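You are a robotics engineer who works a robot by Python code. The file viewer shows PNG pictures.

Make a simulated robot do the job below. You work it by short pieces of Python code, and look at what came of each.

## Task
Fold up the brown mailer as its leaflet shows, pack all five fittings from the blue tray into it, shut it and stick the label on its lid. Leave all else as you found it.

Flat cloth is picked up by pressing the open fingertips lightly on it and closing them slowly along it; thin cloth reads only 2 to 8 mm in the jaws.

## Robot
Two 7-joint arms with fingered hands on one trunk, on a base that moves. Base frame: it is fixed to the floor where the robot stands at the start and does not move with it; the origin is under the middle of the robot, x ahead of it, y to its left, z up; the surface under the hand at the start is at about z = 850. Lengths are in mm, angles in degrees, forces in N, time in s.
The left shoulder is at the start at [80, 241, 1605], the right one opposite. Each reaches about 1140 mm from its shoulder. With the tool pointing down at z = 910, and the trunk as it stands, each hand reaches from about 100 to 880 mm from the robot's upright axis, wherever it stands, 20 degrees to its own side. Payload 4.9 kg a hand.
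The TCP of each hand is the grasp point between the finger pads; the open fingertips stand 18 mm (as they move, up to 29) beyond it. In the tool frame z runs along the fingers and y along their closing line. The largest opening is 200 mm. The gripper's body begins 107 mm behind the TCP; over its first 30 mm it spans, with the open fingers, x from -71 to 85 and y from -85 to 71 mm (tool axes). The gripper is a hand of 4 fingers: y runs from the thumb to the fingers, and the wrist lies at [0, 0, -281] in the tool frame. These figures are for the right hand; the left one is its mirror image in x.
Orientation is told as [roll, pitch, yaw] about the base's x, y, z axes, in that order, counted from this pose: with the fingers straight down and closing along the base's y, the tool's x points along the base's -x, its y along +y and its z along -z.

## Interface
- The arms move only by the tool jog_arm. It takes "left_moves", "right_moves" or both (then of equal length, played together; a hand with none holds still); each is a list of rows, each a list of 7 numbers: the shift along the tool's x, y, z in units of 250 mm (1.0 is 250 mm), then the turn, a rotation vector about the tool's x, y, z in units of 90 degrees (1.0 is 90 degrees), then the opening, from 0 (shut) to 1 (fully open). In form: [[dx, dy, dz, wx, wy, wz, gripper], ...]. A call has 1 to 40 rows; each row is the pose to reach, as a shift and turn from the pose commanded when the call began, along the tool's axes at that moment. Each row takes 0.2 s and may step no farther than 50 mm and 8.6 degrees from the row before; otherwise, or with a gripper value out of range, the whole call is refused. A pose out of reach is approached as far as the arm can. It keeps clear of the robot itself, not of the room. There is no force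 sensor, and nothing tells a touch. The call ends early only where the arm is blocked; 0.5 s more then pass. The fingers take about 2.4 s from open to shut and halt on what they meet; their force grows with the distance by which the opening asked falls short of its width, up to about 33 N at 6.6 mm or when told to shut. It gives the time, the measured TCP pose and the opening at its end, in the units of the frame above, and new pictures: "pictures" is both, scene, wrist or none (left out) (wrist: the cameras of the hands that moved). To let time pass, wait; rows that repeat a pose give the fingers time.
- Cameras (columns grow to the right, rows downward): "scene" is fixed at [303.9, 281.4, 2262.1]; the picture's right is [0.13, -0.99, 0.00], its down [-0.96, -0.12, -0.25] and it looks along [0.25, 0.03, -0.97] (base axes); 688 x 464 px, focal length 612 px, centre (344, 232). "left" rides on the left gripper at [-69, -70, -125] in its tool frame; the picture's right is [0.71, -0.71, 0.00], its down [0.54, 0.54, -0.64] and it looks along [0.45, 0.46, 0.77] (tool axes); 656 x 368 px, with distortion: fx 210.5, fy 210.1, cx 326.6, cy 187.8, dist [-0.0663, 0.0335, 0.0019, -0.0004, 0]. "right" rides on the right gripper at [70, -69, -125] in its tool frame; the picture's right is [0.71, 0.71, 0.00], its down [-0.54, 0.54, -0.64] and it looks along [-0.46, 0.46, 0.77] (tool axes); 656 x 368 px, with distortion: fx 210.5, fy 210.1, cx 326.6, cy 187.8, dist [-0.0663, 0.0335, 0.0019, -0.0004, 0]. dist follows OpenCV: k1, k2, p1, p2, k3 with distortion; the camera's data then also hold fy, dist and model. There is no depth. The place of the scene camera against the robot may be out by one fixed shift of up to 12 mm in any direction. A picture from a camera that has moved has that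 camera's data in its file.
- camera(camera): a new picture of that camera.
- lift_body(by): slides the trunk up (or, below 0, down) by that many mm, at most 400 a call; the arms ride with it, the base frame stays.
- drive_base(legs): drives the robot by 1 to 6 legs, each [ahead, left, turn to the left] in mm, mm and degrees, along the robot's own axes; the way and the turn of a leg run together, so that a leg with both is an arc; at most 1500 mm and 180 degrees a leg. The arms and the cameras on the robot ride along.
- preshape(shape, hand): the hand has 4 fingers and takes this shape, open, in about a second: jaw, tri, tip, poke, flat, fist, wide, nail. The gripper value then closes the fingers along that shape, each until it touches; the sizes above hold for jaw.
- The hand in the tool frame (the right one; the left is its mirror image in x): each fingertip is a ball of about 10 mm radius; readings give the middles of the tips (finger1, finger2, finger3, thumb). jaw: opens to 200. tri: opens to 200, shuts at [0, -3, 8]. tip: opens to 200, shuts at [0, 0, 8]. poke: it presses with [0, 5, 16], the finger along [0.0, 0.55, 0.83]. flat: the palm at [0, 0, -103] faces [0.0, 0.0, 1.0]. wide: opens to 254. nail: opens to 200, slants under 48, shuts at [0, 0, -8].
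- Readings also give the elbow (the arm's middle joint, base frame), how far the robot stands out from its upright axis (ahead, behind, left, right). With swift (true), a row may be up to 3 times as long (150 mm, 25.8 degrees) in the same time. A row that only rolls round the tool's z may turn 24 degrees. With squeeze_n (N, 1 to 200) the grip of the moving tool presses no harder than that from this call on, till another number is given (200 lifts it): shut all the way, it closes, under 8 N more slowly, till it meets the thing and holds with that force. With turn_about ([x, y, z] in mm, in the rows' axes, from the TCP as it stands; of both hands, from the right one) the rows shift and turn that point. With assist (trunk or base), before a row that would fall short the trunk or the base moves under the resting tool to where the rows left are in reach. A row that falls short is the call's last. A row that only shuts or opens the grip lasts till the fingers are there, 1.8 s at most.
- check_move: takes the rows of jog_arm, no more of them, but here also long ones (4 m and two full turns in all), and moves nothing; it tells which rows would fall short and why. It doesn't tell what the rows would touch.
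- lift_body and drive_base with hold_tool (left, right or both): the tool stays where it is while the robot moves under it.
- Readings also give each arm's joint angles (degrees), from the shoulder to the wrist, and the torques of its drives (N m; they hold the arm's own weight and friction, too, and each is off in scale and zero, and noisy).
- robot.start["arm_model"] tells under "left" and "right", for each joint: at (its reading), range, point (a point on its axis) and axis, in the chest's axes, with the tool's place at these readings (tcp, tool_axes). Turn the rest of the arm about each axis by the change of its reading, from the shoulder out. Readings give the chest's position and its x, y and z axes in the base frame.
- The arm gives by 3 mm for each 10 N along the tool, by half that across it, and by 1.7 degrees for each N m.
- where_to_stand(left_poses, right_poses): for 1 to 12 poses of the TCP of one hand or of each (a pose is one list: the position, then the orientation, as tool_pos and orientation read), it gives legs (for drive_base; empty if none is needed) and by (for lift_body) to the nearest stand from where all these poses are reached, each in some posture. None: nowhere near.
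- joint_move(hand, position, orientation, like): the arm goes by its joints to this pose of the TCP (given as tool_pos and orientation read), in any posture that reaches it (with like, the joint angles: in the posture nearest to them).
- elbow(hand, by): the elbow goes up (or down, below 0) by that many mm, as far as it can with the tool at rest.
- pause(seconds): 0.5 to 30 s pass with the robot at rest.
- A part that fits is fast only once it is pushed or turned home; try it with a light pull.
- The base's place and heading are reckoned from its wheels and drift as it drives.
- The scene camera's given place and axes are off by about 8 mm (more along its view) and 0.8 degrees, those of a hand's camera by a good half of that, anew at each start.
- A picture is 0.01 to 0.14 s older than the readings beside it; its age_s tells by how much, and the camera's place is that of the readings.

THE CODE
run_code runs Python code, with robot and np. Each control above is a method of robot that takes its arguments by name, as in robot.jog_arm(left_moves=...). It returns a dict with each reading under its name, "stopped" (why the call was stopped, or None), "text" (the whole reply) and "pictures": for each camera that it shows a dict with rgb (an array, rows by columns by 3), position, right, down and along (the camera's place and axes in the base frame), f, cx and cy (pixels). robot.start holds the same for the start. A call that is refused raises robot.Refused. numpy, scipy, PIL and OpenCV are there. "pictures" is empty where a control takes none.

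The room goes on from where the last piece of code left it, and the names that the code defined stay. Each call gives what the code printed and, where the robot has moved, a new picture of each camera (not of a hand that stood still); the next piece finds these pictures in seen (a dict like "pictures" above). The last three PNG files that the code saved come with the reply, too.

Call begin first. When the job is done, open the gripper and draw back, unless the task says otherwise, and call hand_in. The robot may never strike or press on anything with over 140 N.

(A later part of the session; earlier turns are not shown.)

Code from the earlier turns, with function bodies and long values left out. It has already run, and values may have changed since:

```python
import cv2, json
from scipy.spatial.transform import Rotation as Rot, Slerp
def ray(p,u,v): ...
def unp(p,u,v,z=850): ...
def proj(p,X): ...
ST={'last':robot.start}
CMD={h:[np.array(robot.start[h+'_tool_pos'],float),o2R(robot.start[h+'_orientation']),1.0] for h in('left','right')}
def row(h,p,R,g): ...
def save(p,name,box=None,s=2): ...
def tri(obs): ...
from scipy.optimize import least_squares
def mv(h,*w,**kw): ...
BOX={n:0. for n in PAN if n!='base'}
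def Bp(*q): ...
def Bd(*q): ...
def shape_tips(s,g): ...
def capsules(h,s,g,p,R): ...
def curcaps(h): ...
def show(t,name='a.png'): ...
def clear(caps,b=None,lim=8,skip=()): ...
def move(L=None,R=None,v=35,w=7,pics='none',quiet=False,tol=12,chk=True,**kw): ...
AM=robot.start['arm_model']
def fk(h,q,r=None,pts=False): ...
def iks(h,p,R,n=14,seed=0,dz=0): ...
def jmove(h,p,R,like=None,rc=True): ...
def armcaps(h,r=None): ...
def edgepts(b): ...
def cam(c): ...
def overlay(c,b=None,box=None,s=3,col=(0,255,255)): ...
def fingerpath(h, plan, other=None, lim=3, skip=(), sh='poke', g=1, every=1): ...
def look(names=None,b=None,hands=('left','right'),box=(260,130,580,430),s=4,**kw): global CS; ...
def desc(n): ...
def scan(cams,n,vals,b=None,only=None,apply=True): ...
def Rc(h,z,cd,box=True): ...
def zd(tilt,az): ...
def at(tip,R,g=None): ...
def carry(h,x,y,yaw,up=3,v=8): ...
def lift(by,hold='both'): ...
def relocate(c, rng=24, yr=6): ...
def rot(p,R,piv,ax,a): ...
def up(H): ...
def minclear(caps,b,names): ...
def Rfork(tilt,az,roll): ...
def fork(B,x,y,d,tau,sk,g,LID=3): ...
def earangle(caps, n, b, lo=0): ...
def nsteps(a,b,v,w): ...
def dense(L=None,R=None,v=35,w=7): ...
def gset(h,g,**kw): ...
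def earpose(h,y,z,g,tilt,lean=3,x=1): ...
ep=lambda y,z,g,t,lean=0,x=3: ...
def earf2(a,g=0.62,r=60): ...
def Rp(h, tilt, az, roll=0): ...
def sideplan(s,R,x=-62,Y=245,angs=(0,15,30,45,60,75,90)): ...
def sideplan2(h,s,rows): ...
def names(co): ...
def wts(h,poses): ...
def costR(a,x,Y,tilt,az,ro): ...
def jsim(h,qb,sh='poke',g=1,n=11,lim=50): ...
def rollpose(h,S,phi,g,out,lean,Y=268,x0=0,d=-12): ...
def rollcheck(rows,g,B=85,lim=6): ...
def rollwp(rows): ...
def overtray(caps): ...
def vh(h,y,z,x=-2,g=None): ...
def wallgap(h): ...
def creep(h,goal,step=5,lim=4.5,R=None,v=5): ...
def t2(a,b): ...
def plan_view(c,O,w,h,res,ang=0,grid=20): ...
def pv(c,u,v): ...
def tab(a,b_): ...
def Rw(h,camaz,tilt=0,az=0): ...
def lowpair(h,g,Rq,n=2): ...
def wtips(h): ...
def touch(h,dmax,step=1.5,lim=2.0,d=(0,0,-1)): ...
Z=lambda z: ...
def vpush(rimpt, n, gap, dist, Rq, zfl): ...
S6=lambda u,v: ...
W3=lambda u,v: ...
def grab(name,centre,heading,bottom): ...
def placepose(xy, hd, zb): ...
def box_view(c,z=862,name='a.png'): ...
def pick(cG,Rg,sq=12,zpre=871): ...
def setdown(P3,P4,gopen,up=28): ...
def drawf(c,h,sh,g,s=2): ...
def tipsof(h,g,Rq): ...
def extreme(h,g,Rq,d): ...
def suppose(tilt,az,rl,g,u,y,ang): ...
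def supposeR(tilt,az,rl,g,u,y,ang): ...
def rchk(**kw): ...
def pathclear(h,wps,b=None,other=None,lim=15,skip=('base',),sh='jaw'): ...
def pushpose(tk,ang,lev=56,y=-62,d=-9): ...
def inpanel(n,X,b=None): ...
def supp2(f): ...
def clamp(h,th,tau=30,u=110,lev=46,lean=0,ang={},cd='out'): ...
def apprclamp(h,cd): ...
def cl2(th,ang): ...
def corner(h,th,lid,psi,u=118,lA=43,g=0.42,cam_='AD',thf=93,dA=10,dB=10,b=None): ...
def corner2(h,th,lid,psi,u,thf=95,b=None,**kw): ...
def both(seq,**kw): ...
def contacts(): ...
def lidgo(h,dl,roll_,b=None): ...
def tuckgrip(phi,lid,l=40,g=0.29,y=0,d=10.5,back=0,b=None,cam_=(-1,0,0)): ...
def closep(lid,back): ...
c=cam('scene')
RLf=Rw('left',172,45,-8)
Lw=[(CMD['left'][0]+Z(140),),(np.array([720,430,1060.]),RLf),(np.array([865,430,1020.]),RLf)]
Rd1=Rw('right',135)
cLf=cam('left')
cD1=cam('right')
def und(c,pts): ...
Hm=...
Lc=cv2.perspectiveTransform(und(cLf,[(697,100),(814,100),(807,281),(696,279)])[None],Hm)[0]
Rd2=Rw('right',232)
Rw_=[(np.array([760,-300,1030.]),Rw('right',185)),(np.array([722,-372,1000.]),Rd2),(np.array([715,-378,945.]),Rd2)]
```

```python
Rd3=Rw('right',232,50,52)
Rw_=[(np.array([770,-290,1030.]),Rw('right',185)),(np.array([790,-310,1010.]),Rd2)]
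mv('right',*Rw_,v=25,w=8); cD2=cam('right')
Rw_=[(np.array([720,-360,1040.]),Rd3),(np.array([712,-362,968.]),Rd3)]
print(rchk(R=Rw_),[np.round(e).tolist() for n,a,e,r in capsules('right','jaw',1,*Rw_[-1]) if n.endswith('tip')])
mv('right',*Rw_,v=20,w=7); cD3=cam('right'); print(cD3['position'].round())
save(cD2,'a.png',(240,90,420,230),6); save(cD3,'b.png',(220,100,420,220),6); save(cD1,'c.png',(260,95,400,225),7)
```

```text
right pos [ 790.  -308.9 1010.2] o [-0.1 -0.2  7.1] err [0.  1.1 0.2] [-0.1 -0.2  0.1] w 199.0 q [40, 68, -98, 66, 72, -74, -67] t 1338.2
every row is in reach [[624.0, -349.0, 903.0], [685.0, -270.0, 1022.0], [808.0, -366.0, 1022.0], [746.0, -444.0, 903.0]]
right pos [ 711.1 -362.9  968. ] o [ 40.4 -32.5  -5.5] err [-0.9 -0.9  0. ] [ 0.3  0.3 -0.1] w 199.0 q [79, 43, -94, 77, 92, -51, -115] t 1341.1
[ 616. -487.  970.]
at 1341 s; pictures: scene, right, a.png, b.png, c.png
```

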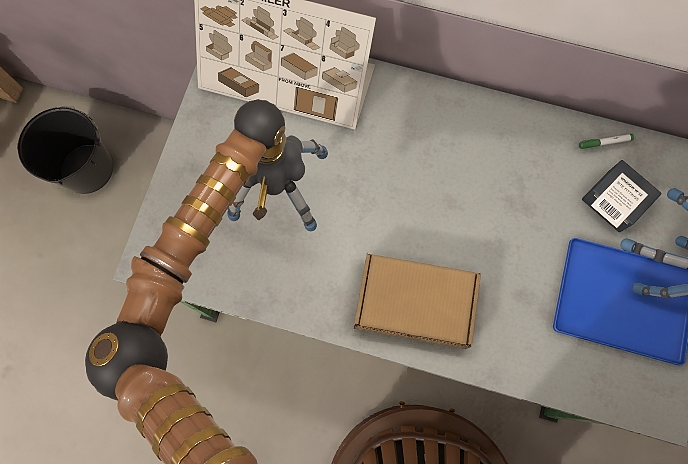

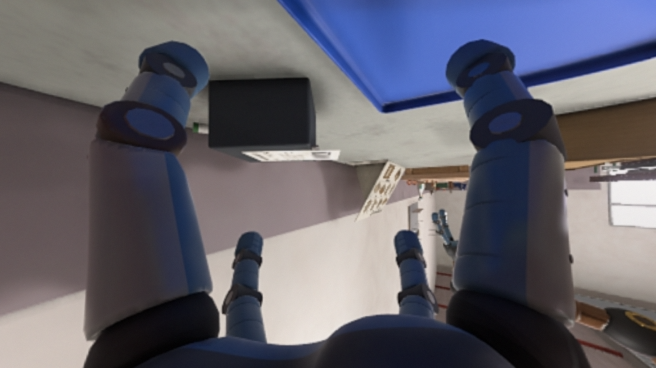

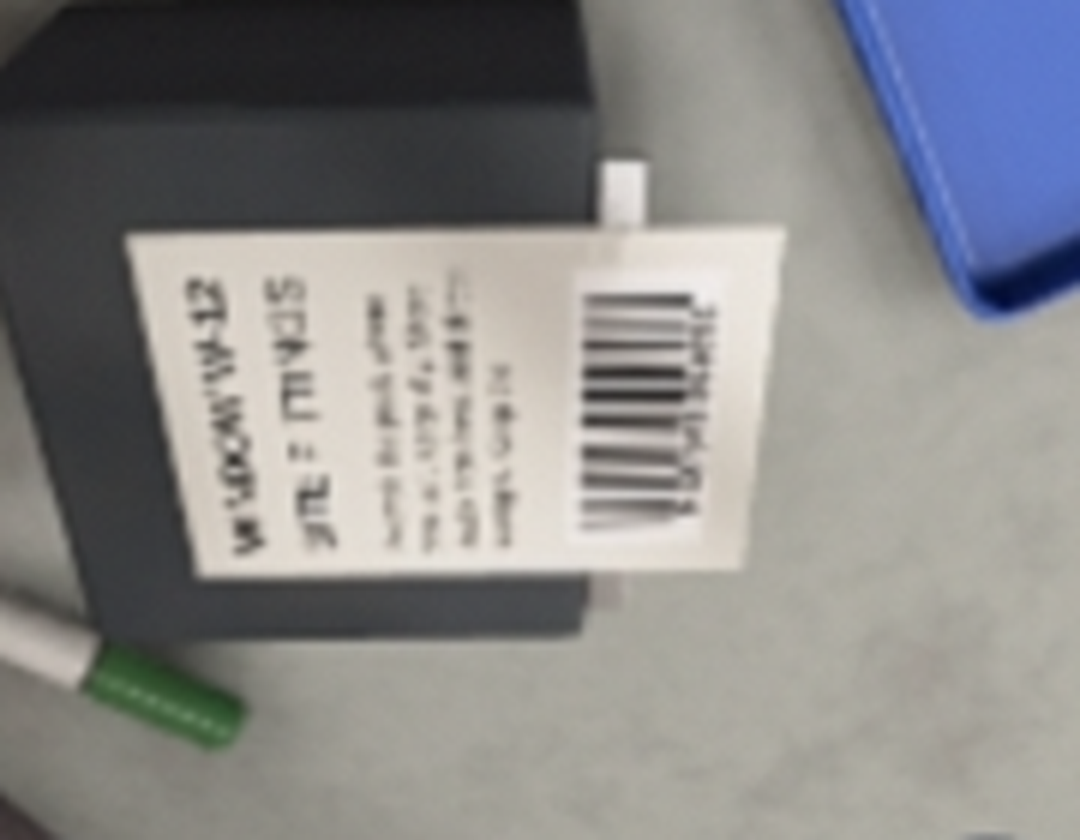

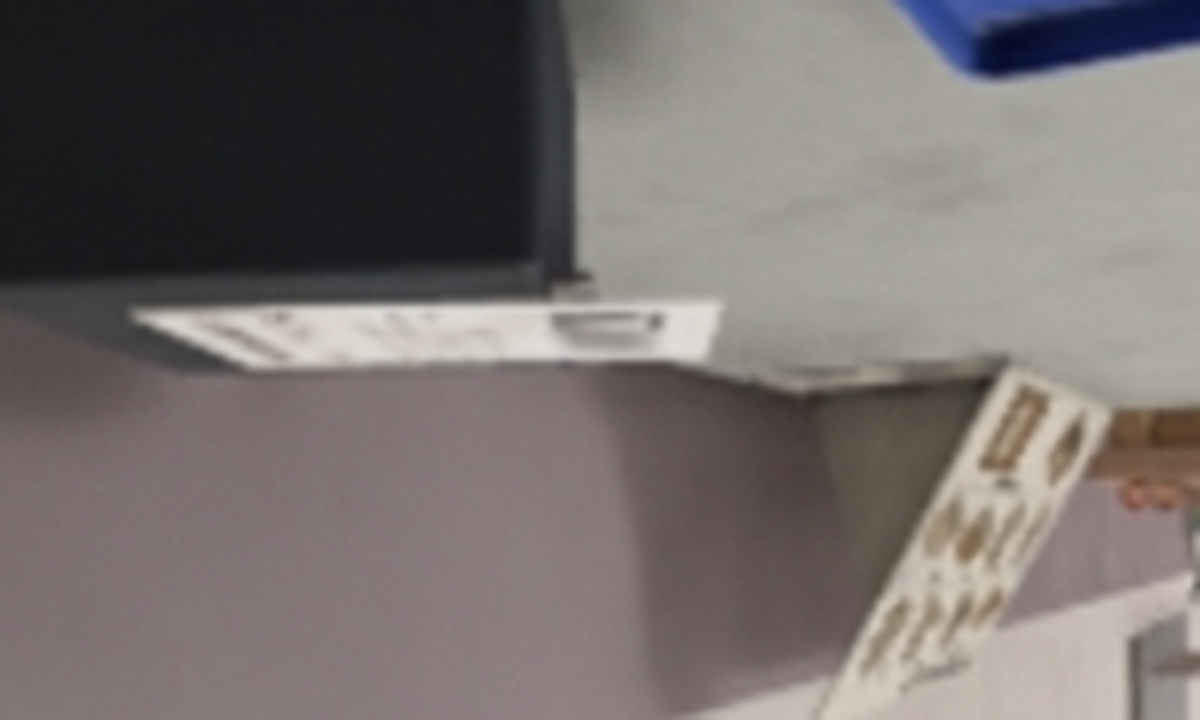

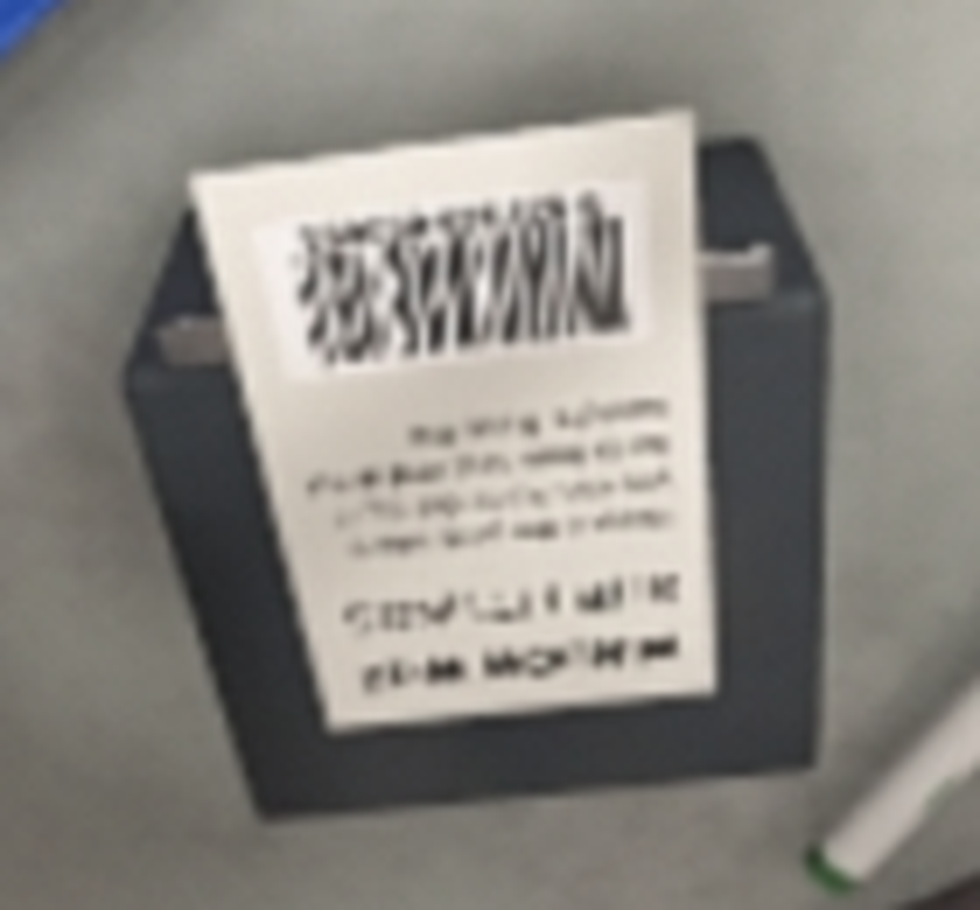

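```python
def cp_(c,o,s_,uv): return (c,o[0]+(uv[0]+.5)/s_-.5,o[1]+(uv[1]+.5)/s_-.5)
obs={'bR':((190,175),(786,226),(724,301)),'bL':((694,109),(744,568),(707,359)),'fL':((717,693),(198,577),(250,367)),'fR':((328,730),(125,235),(130,312))}
LAB={}
for k,(a1,a2,a3) in obs.items():
    X,e=tri([cp_(cD1,(260,95),7,a1),cp_(cD2,(240,90),6,a2),cp_(cD3,(220,100),6,a3)]); LAB[k]=X; print(k,X.round(1),e,tri([cp_(cD1,(260,95),7,a1),cp_(cD2,(240,90),6,a2)])[0].round(1))
Lc0=np.mean(list(LAB.values()),0); aL=(LAB['fL']+LAB['fR']-LAB['bL']-LAB['bR'])/2; wL=(LAB['bL']+LAB['fL']-LAB['bR']-LAB['fR'])/2
print(Lc0.round(1),np.linalg.norm(aL).round(1),np.linalg.norm(wL).round(1),aL.round(1),wL.round(1),np.degrees(np.arctan2(aL[1],aL[0])),np.degrees(np.arctan2(wL[1],wL[0])))
aLn=aL*[1,1,0]/np.linalg.norm(aL[:2]); wLn=np.array([-aLn[1],aLn[0],0]); bE=(LAB['bL']+LAB['bR'])/2
for nm,a1,a2,a3 in (('bar',(160,335),(648,160),(590,285)),('body',(125,385),(595,105),(535,265))):
    X,e=tri([cp_(cD1,(260,95),7,a1),cp_(cD2,(240,90),6,a2),cp_(cD3,(220,100),6,a3)]); print(nm,X.round(1),e,'along',round((X-bE)@aLn,1),'across',round((X-bE)@wLn,1))
```

```text
bR [ 750.9 -288.5  925.1] [1.9, 1.0, 1.0] [ 751.3 -288.8  925.4]
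bL [ 797.4 -227.9  925.3] [2.1, 1.2, 1.1] [ 797.9 -228.3  925.3]
fL [ 889.1 -298.   925.4] [1.8, 1.0, 1.1] [ 889.1 -298.4  926. ]
fR [ 841.5 -358.6  925.4] [1.8, 0.8, 1.5] [ 841.6 -359.1  926.2]
[ 819.7 -293.3  925.3] 115.0 76.7 [ 91.1 -70.1   0.2] [47.1 60.6  0.1] -37.56425345899377 52.16170549055813
bar [ 763.6 -313.   924.5] [2.6, 1.5, 1.3] along 25.1 across -49.8
body [ 765.5 -325.5  922.6] [2.6, 1.5, 1.3] along 34.2 across -58.6
at 1341 s; pictures: none, as the robot has not moved
```

```python
hdL=-37.6
def labpose(h,P,heading,pitch,g=None):
    z=zd(90-pitch,heading); return at(P,Rc(h,z,[0,0,1],box=False),g)
Pp=bE+aLn*12.5
def placeP(tilt,up=0):
    far=Bp(57.5,-19.3,80.5); t=np.radians(tilt); return far+Bd(-102.5*np.cos(t),0,102.5*np.sin(t)+up)
for h in ('left','right'):
    print(h,'pick',iks(h,*labpose(h,Pp,hdL,15)[:2],n=10)[:3])
    print(h,'place',iks(h,*labpose(h,placeP(22),BOX['yaw'],25)[:2],n=10)[:3])
print({k:v for k,v in ST['last'].items() if 'stand' in k or 'chest' in k or 'ahead' in k})
h='left'; pk=labpose(h,Pp,hdL,15); 
Lw=[(np.array([700,150,1120.]),None,.2),labpose(h,Pp-aLn*80+Z(90),hdL,30),pk,labpose(h,Pp-aLn*100+Z(100),hdL,25),labpose(h,placeP(22,60),BOX['yaw'],25),labpose(h,placeP(22),BOX['yaw'],25)]
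print(rchk(L=Lw[:3])); print(rchk(L=Lw))
h='right'; pk=labpose(h,Pp,hdL,15)
Rw_=[(np.array([700,-330,1080.]),Rw('right',200),.2),(np.array([700,-250,1080.]),Rw('right',90)),labpose(h,Pp-aLn*80+Z(90),hdL,30),pk,labpose(h,Pp-aLn*100+Z(100),hdL,25),labpose(h,placeP(22,60),BOX['yaw'],25),labpose(h,placeP(22),BOX['yaw'],25)]
print(rchk(R=Rw_[:4])); print(rchk(R=Rw_))
```

```text
left pick [(39, [-9, 35, -70, 41, -95, -21, -86], [337.0, 162.0, 1233.0]), (39, [-15, 29, -47, 41, -118, -14, -80], [308.0, 149.0, 1217.0]), (39, [-18, 28, -37, 41, 49, 12, 106], [298.0, 142.0, 1213.0])]
left place [(29, [-8, -37, -11, 115, 129, 20, 4], [-153.0, 264.0, 1210.0]), (29, [-65, -37, 12, 115, -60, -51, -141], [-12.0, 456.0, 1211.0]), (26, [14, -40, -18, 115, -13, -12, 136], [-168.0, 164.0, 1226.0])]
right pick [(50, [22, 15, -55, 62, -69, -62, -122], [223.0, -264.0, 1168.0]), (48, [6, 12, -30, 62, -77, -57, -124], [207.0, -233.0, 1162.0]), (48, [-6, 11, -14, 62, -81, -54, -124], [201.0, -219.0, 1161.0])]
right place [(29, [-38, -7, -27, 95, -67, -69, -143], [54.0, -238.0, 1144.0]), (29, [-48, -7, -19, 95, -66, -70, -143], [62.0, -242.0, 1144.0]), (27, [-14, -10, -47, 95, -70, -65, -145], [26.0, -224.0, 1147.0])]
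{'stands out': [824.0, 300.0, 671.0, 623.0], 'chest position': [6.5, 0.6, 1592.9], 'chest axes': [[1.0, 0.0, -0.0041], [0.0, 1.0, -0.0002], [0.0041, 0.0002, 1.0]]}
left hand would fall short: row 17, 18, 19, 20, 21, 22, 23, 24, 25, 26, 27, 28, 29 (row 17: joint 6, 7 at its end (1 is at the shoulder); short by 8.0 mm and 3.0 degrees;
left hand would fall short: row 17, 18, 19, 20, 21, 22, 23, 24, 25, 26, 27, 28, 29, 30, 31, 32, 33, 34, 35, 36, 37, 38, 39, 40 (row 17: joint 6, 7 at its end (1 is at the
every row is in reach
every row is in reach
at 1341 s; pictures: scene
```

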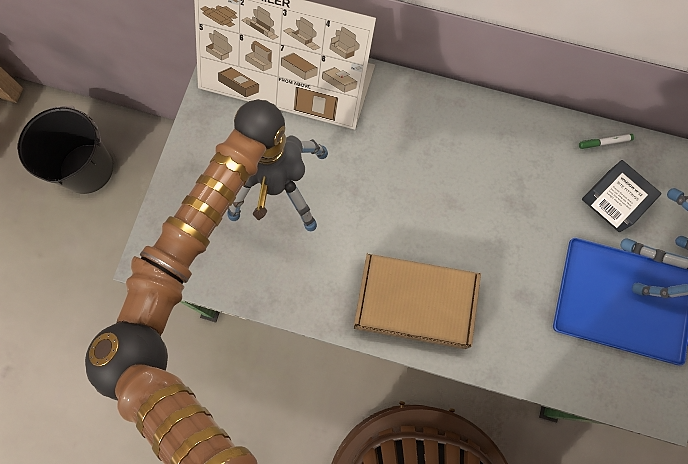

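```python
import inspect
print(LAB, bE, aLn, wLn, Pp, hdL, BOX)
c=cam('scene'); save(c,'sc.png',None,2) if False else None
```

```text
{'bR': array([ 750.87799459, -288.49887019,  925.10956589]), 'bL': array([ 797.4024435 , -227.92121802,  925.26003645]), 'fL': array([ 889.08071552, -298.0065644 ,  925.38680031]), 'fR': array([ 841.47993513, -358.60710326,  925.39969991])} [ 774.14021905 -258.21004411  925.18480117] [ 0.79267016 -0.60965074  0.        ] [0.60965074 0.79267016 0.        ] [ 784.04859599 -265.83067835  925.18480117] -37.6 {'F': 89.81352476732313, 'B': 89.59826072776164, 'LID': 91, 'TUCK': 90, 'eFL': 90, 'eBL': 90, 'SL': 89, 'TL': 90, 'IL': 91, 'WL': 90, 'eFR': 90, 'eBR': 90, 'SR': 89, 'TR': 90, 'IR': 91, 'WR': 90, 'x': 523.8047960128152, 'y': 143.23834962526797, 'z': 851.5, 'yaw': -2.4062428944979177, 'rx': 0, 'ry': 0}
at 1341 s; pictures: none, as the robot has not moved
```

```python
c=cam('scene'); cr=cam('right')
from PIL import Image
Image.fromarray(c['rgb']).resize((1376,928),Image.LANCZOS).save('sc.png')
Image.fromarray(cr['rgb']).resize((1312,736),Image.LANCZOS).save('rt.png')
```

```text
at 1341 s; pictures: sc.png, rt.png
```

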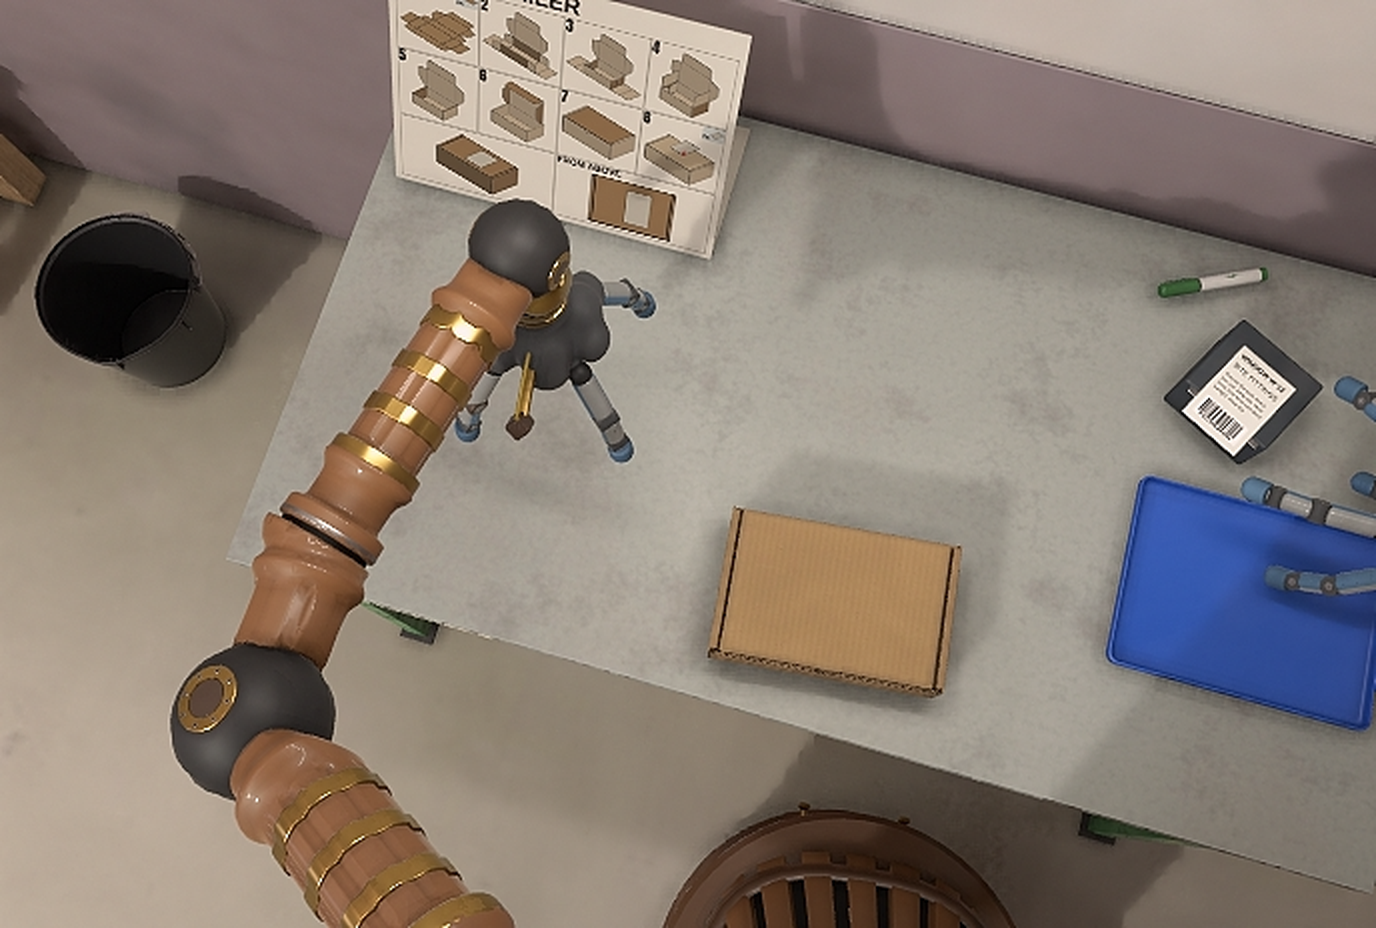

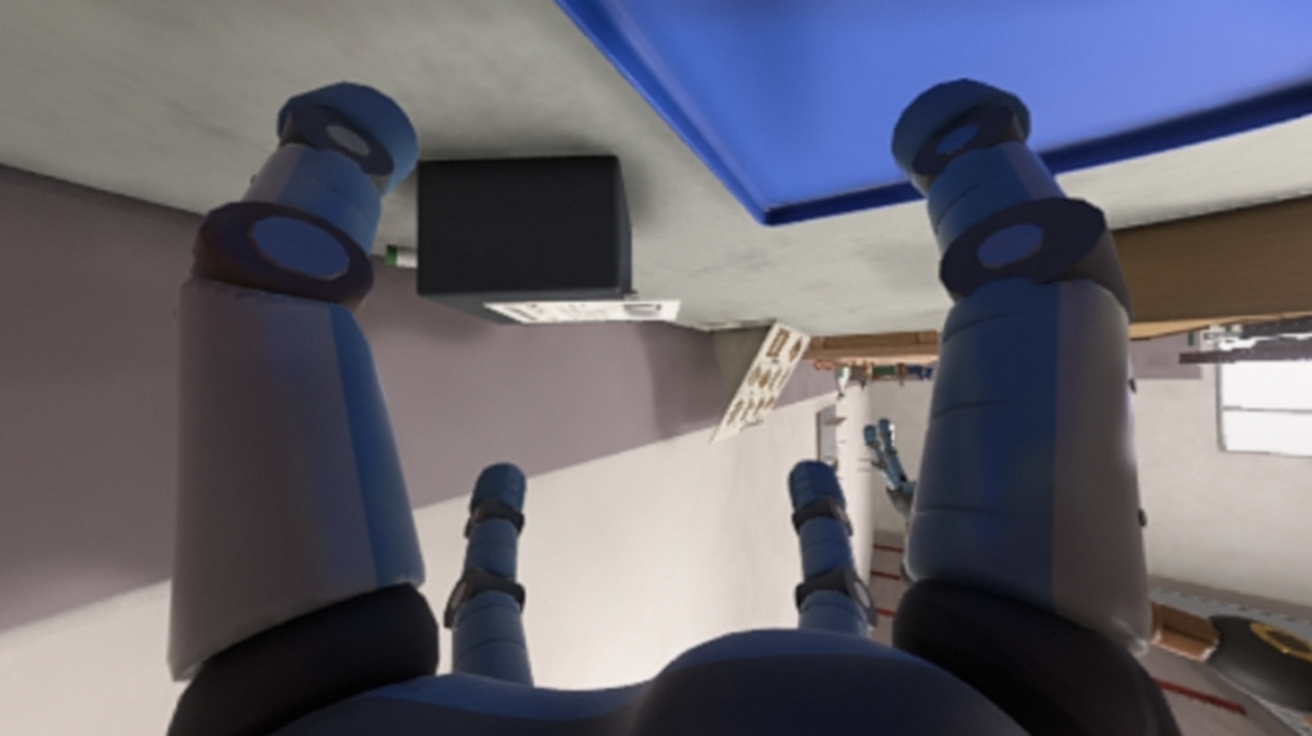

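```python
def dispclear(cp):
    # distance of capsules to the dispenser body box (label frame) and lowest point
    best=(1e9,''); low=(1e9,'')
    for n,a,b,r in cp:
        for t in np.linspace(0,1,6):
            P=a+(b-a)*t; q=P-bE; u=np.array([q@aLn,q@wLn,P[2]])
            lo=np.array([25,-62,850]); hi=np.array([140,62,926])
            d=np.linalg.norm(np.maximum(0,np.maximum(lo-u,u-hi)))-r
            best=min(best,(round(d,1),n)); low=min(low,(round(P[2]-r,1),n))
    return best,low
print([ (g,np.round(shape_tips('jaw',g)[0],1)) for g in (0,.05,.1,.15,.2,.3)])
cur=CMD['right']
Wp=[(cur[0]+Z(110),None,None),(np.array([700,-330,1090.]),Rw('right',200),.2),(np.array([700,-250,1090.]),Rw('right',90)),labpose('right',Pp-aLn*80+Z(90),hdL,30),labpose('right',Pp-aLn*45+Z(4),hdL,15),labpose('right',Pp,hdL,15)]
print(rchk(R=Wp))
print(pathclear('right',Wp,other=curcaps('left')))
rows=dense(R=Wp,v=25,w=7)['right']
for i,(p_,R_,g_) in enumerate(rows):
    if i%3==0 or i==len(rows)-1: print(i,p_.round(),round(g_,2),dispclear(capsules('right','jaw',g_,p_,R_)))
```

```text
[(0, array([10,  8])), (0.05, array([15.,  8.])), (0.1, array([20.,  8.])), (0.15, array([25.,  8.])), (0.2, array([30.,  8.])), (0.3, array([40.,  8.]))]
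every row is in reach
({}, (409.6, 'ball', 'f1tip'))
0 [ 712. -362.  990.] 1.0 ((np.float64(92.6), 'thtip'), (np.float64(915.3), 'f1tip'))
3 [ 712. -362. 1056.] 1.0 ((np.float64(111.6), 'thtip'), (np.float64(981.3), 'f1tip'))
6 [ 710. -358. 1080.] 0.9 ((np.float64(133.8), 'thtip'), (np.float64(1012.9), 'thtip'))
9 [ 708. -352. 1082.] 0.75 ((np.float64(145.0), 'thtip'), (np.float64(1028.0), 'thtip'))
12 [ 706. -346. 1084.] 0.6 ((np.float64(153.0), 'thtip'), (np.float64(1042.8), 'thtip'))
15 [ 704. -340. 1086.] 0.45 ((np.float64(152.7), 'f3tip'), (np.float64(1056.1), 'thtip'))
18 [ 702. -334. 1088.] 0.3 ((np.float64(149.7), 'f3tip'), (np.float64(1066.8), 'thtip'))
21 [ 700. -325. 1090.] 0.2 ((np.float64(150.0), 'f3tip'), (np.float64(1072.0), 'f1tip'))
24 [ 700. -310. 1090.] 0.2 ((np.float64(150.9), 'f3tip'), (np.float64(1072.0), 'f1tip'))
27 [ 700. -295. 1090.] 0.2 ((np.float64(152.1), 'f2tip'), (np.float64(1072.0), 'f1tip'))
30 [ 700. -280. 1090.] 0.2 ((np.float64(152.5), 'f2tip'), (np.float64(1072.0), 'f1tip'))
33 [ 700. -265. 1090.] 0.2 ((np.float64(153.9), 'f2tip'), (np.float64(1072.0), 'f1tip'))
36 [ 700. -250. 1090.] 0.2 ((np.float64(156.8), 'f2tip'), (np.float64(1072.0), 'f1tip'))
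39 [ 702. -244. 1079.] 0.2 ((np.float64(149.2), 'f2tip'), (np.float64(1055.9), 'f3tip'))
42 [ 705. -239. 1069.] 0.2 ((np.float64(141.6), 'f2tip'), (np.float64(1040.3), 'f3tip'))
45 [ 707. -233. 1058.] 0.2 ((np.float64(134.2), 'f2tip'), (np.float64(1025.7), 'f3tip'))
48 [ 709. -228. 1048.] 0.2 ((np.float64(127.5), 'f2tip'), (np.float64(1012.2), 'f3b'))
51 [ 711. -222. 1037.] 0.2 ((np.float64(121.9), 'f2tip'), (np.float64(998.6), 'f3b'))
54 [ 714. -217. 1026.] 0.2 ((np.float64(117.5), 'f2tip'), (np.float64(988.1), 'f3b'))
57 [ 722. -218.  997.] 0.2 ((np.float64(95.0), 'f2tip'), (np.float64(959.5), 'f2b'))
60 [ 742. -234.  931.] 0.2 ((np.float64(47.1), 'thtip'), (np.float64(886.5), 'f2a'))
62 [ 778. -261.  927.] 0.2 ((np.float64(8.0), 'f2tip'), (np.float64(882.5), 'f2a'))
at 1341 s; pictures: scene
```

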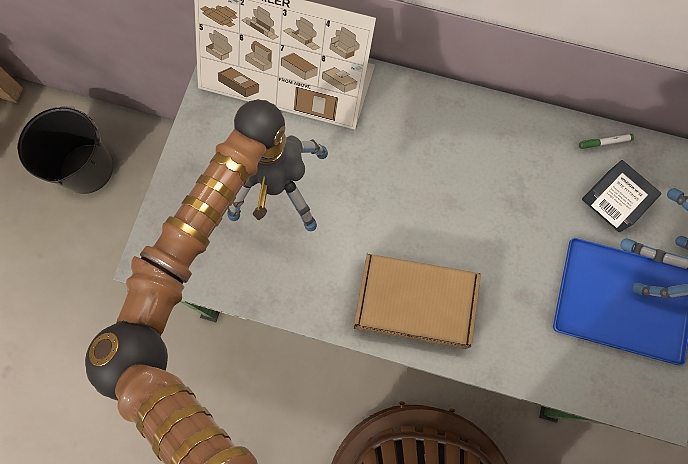

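```python
r=move(R=Wp[:4],pics='none')
print(armcaps('right')); print(clear(armcaps('right'),BOX,200,()))
cr=cam('right'); c=cam('scene')
save(cr,'rt.png'); save(c,'sc.png')
print(proj(cr,list(LAB.values())).round(1)*2)
```

```text
right pos [ 715.6 -213.2 1018.7] o [-50.3  38.   79.2] err [ 0.5 -0.4 -0.5] [-0.2  0.4 -0.1] w 40.5 q [95, -48, -67, 96, -76, -21, 171] t 1354.3
[('ua', array([  79.62435153, -237.64615339, 1595.21658115]), array([ 147.27829499,   76.9140541 , 1281.81055851]), 68), ('fa', array([ 147.27829499,   76.9140541 , 1281.81055851]), array([ 518.53387383,  -64.76534345, 1162.59093854]), 52)]
{'fa/LID': 99.0, 'fa/SR': 99.0, 'fa/TR': 99.0, 'fa/IR': 99.0, 'fa/WR': 99.0}
[[713.2 314.4]
 [595.6 315. ]
 [601.8 180.2]
 [704.  180.6]]
at 1354 s; pictures: scene, right, rt.png, sc.png
```

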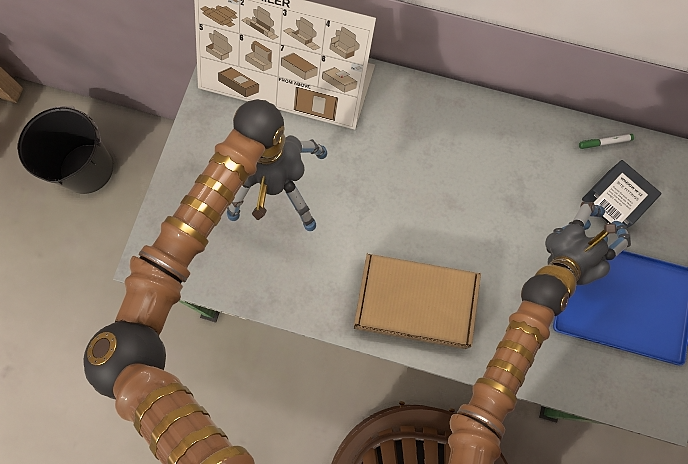

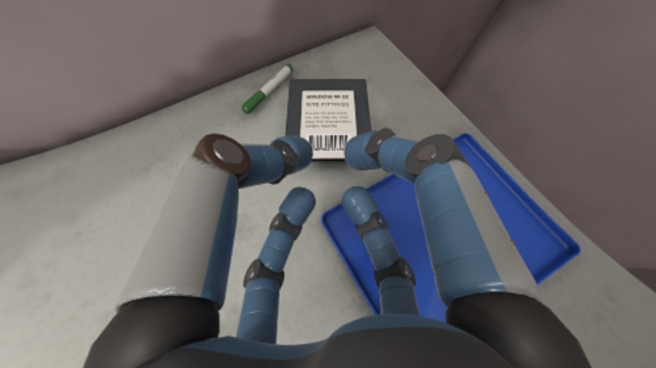

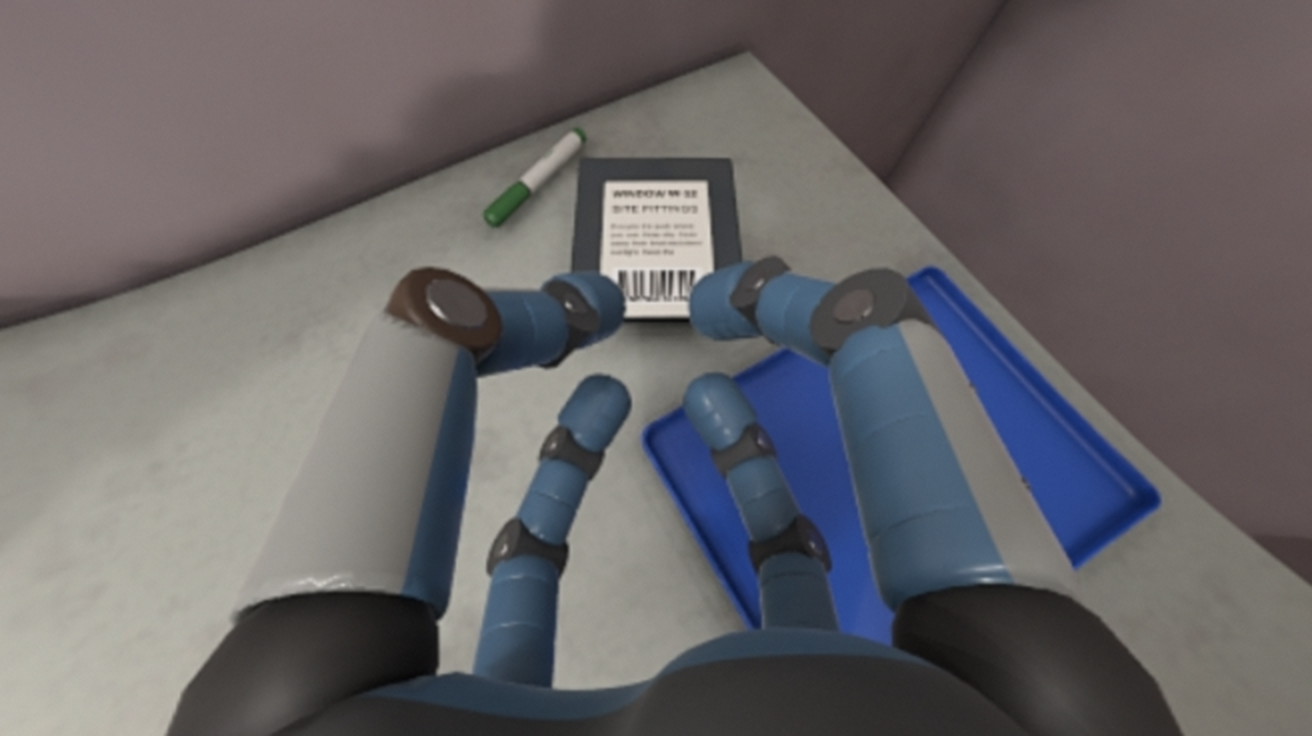

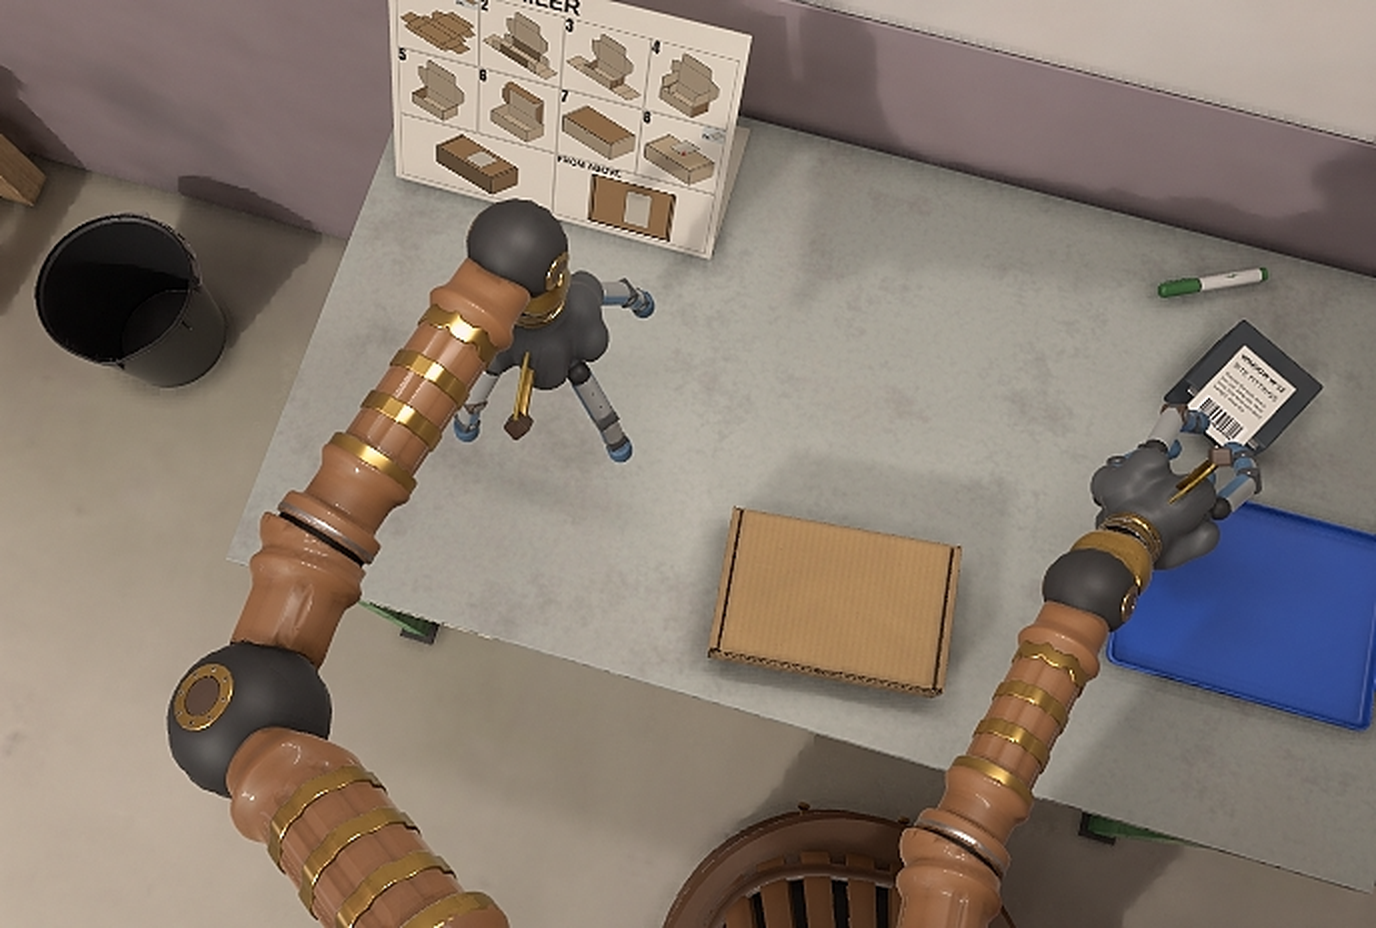

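```python
print([ (j['range']) for j in (AM['right']['joints'] if isinstance(AM['right'],dict) and 'joints' in AM['right'] else [])])
rest=Wp[4:]+[labpose('right',Pp-aLn*100+Z(100),hdL,25), labpose('right',placeP(22,60),BOX['yaw'],25), labpose('right',placeP(22),BOX['yaw'],25)]
print(rchk(R=rest))
r=move(R=[Wp[4]],v=20,w=5)
print(armcaps('right')); print(clear(armcaps('right'),BOX,90,()))
cr=cam('right'); save(cr,'rt.png',(200,60,460,300),4)
print((proj(cr,list(LAB.values()))-[200,60]).round(1)*4)
```

```text
[]
right hand would fall short: row 3, 9, 10, 11, 12, 13, 14 (row 3: joint 1 at its end (1 is at the shoulder); short by 23.0 mm and 0.0 degrees; another posture of the arm 
right pos [ 740.2 -232.4  930.4] o [-69.   43.2  67.1] err [-2.1  1.3 -0.9] [-0.   0.2  0. ] w 40.5 q [106, -40, -67, 69, 9, 23, 90] t 1358.1
[('ua', array([  79.58996905, -237.3493972 , 1595.9511308 ]), array([ 191.33277675,   16.4392318 , 1242.60503796]), 68), ('fa', array([ 191.33277675,   16.4392318 , 1242.60503796]), array([ 522.37677183,  -67.79692532, 1007.1586715 ]), 52)]
{'fa/F': 87.4, 'fa/B': 84.2, 'fa/LID': 69.1, 'fa/eFR': 72.2, 'fa/eBR': 68.8, 'fa/SR': 59.7, 'fa/TR': 59.7, 'fa/IR': 65.2, 'fa/WR': 69.1}
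[[681.2 361.2]
 [337.6 363.2]
 [379.2  94.8]
 [632.   94.8]]
at 1358 s; pictures: scene, right, rt.png
```

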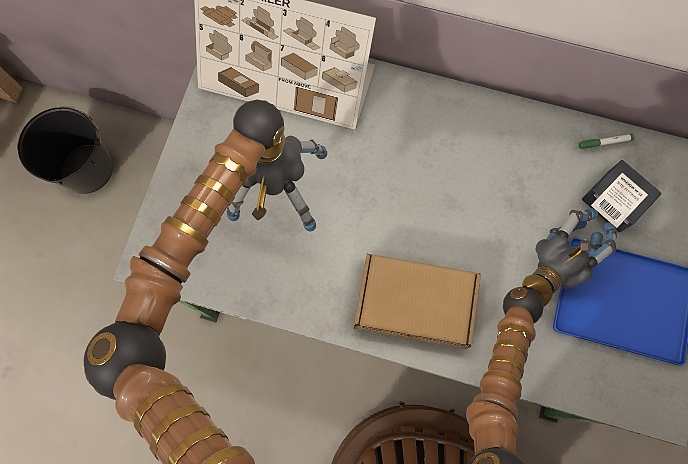

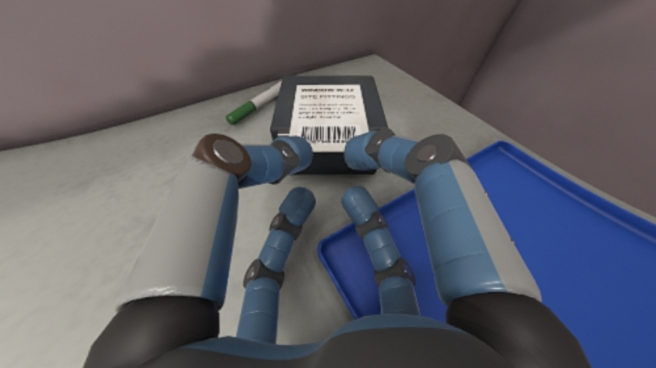

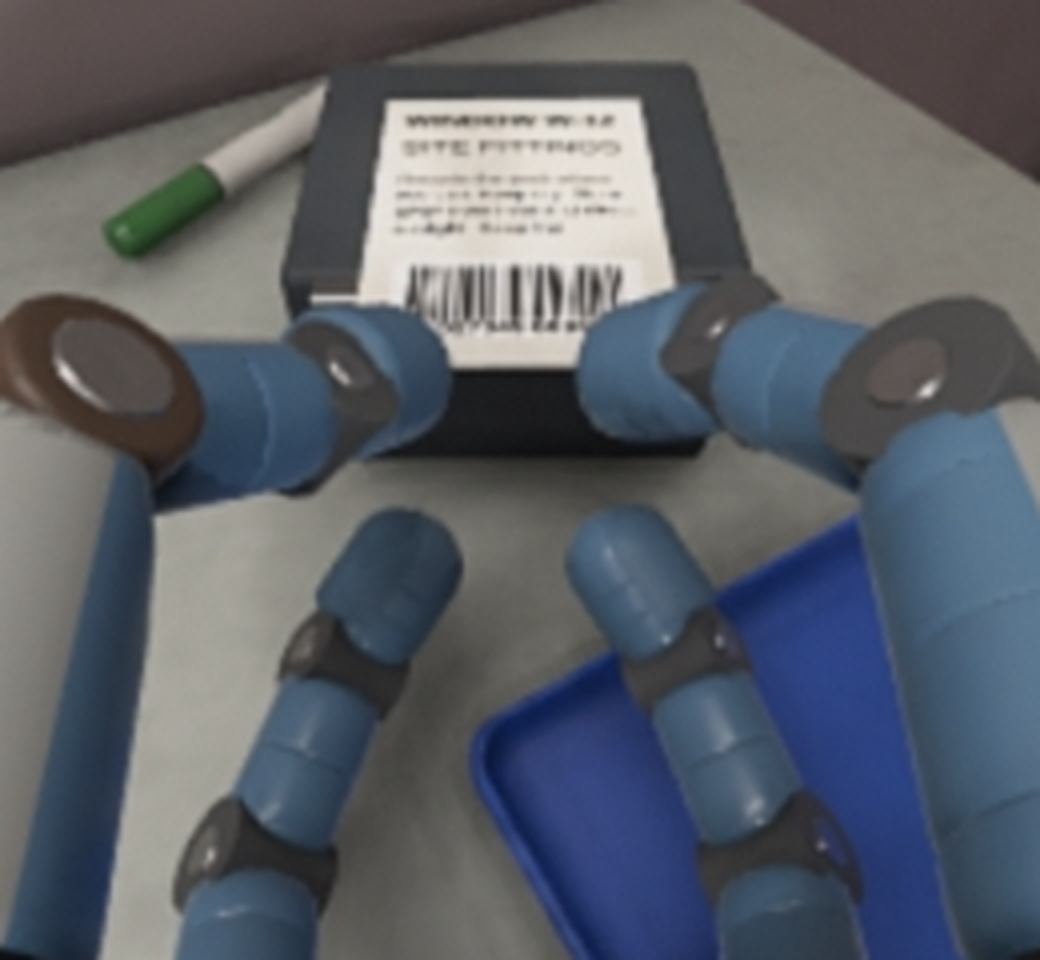

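```python
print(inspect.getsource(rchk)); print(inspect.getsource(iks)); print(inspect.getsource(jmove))
print(type(AM), AM['right'] if len(str(AM['right']))<2500 else str(AM['right'])[:2500])
def fullchk(h,wps):
    rows=[row(h,*(w if w[2] is not None else (w[0],w[1],CMD[h][2]))) for w in wps]
    return robot.check_move(**{h+'_moves':rows})['text']
print(fullchk('right',rest[1:]))
```

```text
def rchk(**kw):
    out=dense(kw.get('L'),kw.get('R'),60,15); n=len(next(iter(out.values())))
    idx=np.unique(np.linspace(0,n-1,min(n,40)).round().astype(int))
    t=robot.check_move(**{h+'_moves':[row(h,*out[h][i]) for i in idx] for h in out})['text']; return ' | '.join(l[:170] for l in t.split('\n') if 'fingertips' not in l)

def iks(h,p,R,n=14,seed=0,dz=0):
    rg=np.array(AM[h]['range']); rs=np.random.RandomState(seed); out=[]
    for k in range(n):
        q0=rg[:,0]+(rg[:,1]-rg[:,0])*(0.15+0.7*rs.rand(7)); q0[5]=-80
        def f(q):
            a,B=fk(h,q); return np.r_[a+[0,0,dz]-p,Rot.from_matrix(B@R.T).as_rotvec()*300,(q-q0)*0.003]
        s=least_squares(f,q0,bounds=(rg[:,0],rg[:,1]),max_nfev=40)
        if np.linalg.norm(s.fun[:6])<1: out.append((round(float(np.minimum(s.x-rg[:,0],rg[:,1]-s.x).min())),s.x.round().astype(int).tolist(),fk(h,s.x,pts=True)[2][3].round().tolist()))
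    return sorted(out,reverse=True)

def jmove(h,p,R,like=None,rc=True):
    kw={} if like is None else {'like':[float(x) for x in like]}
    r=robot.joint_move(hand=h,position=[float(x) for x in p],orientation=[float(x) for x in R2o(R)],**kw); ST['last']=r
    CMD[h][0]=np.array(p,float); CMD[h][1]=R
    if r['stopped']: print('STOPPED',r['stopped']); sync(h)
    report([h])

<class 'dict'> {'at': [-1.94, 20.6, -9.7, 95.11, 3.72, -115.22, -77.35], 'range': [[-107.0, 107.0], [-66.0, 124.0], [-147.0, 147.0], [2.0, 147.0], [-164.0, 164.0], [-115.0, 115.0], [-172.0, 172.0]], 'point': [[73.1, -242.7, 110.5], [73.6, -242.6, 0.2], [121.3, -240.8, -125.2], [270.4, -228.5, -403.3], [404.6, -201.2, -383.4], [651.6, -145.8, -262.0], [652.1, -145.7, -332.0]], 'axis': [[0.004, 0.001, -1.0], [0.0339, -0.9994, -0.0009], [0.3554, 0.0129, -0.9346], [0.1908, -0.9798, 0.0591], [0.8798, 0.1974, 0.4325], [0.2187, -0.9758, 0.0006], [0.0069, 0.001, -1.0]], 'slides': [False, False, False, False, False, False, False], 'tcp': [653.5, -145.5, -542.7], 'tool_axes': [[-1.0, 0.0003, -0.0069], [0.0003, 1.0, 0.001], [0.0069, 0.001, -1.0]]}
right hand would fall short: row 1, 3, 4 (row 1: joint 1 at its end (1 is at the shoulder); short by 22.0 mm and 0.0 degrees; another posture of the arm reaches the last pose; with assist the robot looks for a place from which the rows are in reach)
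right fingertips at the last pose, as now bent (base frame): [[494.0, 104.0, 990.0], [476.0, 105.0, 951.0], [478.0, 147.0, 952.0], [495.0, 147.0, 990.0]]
at 1358 s; pictures: scene
```

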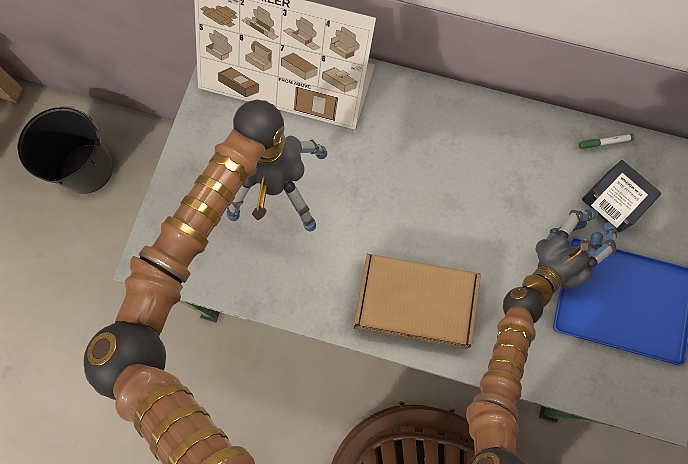

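```python
def iks2(h,p,R,n=24,seed=0,dz=0):
    rg=np.array(AM[h]['range']); rs=np.random.RandomState(seed); out=[]
    for k in range(n):
        q0=rg[:,0]+(rg[:,1]-rg[:,0])*(0.15+0.7*rs.rand(7))
        def f(q):
            a,B=fk(h,q); return np.r_[a+[0,0,dz]-p,Rot.from_matrix(B@R.T).as_rotvec()*300,(q-q0)*0.003]
        s_=least_squares(f,q0,bounds=(rg[:,0],rg[:,1]),max_nfev=40)
        if np.linalg.norm(s_.fun[:6])<1: out.append((round(float(np.minimum(s_.x-rg[:,0],rg[:,1]-s_.x).min())),s_.x.round().astype(int).tolist(),fk(h,s_.x,pts=True)[2][3].round().tolist()))
    return sorted(out,reverse=True)
for nm,w in [('pinch',rest[1]),('place',rest[-1])]:
    print(nm)
    for o in iks2('right',w[0],w[1])[:9]: print('  ',o)
print({k:v for k,v in ST['last'].items() if k not in('text','pictures')})
```

```text
pinch
   (60, [-7, 11, -13, 62, 99, 54, 56], [201.0, -215.0, 1164.0])
   (60, [-11, 11, -7, 62, 97, 53, 56], [199.0, -209.0, 1164.0])
   (60, [-18, 11, 2, 62, 95, 52, 56], [197.0, -202.0, 1164.0])
   (60, [-26, 11, 12, 62, 93, 50, 56], [195.0, -192.0, 1164.0])
   (60, [-31, 11, 19, 62, 91, 49, 56], [193.0, -186.0, 1164.0])
   (60, [-39, 12, 30, 62, 88, 47, 56], [191.0, -174.0, 1165.0])
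   (60, [-41, 12, 33, 62, 87, 46, 56], [190.0, -171.0, 1166.0])
   (60, [-42, 12, 34, 62, 87, 46, 56], [190.0, -170.0, 1166.0])
   (57, [10, 12, -36, 62, 104, 58, 57], [210.0, -237.0, 1166.0])
place
   (52, [-7, -12, -51, 95, 108, 62, 34], [10.0, -214.0, 1153.0])
   (52, [-11, -11, -48, 95, 109, 63, 35], [18.0, -219.0, 1151.0])
   (50, [5, -16, -58, 95, 104, 57, 32], [-18.0, -194.0, 1160.0])
   (49, [-23, -9, -39, 95, 111, 66, 36], [35.0, -228.0, 1149.0])
   (46, [-43, -7, -22, 95, 113, 69, 37], [56.0, -239.0, 1147.0])
   (45, [-49, -7, -17, 95, 114, 70, 37], [61.0, -241.0, 1147.0])
   (29, [-36, -8, -29, 95, -67, -68, -143], [49.0, -235.0, 1148.0])
   (23, [39, -43, -57, 95, -106, -23, -147], [-121.0, -28.0, 1253.0])
   (21, [27, -31, -61, 95, -89, -39, -151], [-92.0, -109.0, 1201.0])
{'stopped': None, 'clock': 1358.1, 'left_tool_pos': [701.5, 471.0, 1080.5], 'left_orientation': [-0.1, -0.2, -135.0], 'left_gripper_width': 199.9, 'left_shape': 'jaw', 'left_fingertips': [[-110.5, -0.2, 8.1], [-0.1, 110.5, 8.2], [110.1, -0.4, 8.4], [0.3, -110.7, 8.1]], 'left_joint angles': [63.3, 64.9, -90.5, 83.9, -115.1, 86.9, 156.4], 'left_joint torques': [2.28, 42.74, 17.37, 7.03, 0.21, 0.16, 0.23], 'left_elbow': [301.5, 585.7, 1405.4], 'right_tool_pos': [740.2, -232.4, 930.4], 'right_orientation': [-69.0, 43.2, 67.1], 'right_gripper_width': 40.5, 'right_shape': 'jaw', 'right_fingertips': [[30.4, -0.3, 8.5], [0.7, 29.7, 9.0], [-28.5, 0.3, 8.8], [0.5, -30.0, 7.8]], 'right_joint angles': [105.8, -40.0, -67.1, 69.0, 8.6, 23.0, 90.4], 'right_joint torques': [1.88, -14.8, -6.13, 9.1, -0.55, 1.51, 0.1], 'right_elbow': [193.2, 12.5, 1240.3], "right joints allow a turn about the tool's z of": [110.0, -260.0], 'trunk travel left (down, up)': [-612.0, 228.0], 'robot x, y, heading': [1.1, 1.6, 0.1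], 'stands out': [794.0, 300.0, 674.0, 341.0], 'chest position': [6.1, 5.3, 1595.4], 'chest axes': [[1.0, -0.0001, -0.0038], [0.0001, 1.0, -0.0026], [0.0038, 0.0026, 1.0]]}
at 1358 s; pictures: none, as the robot has not moved
```

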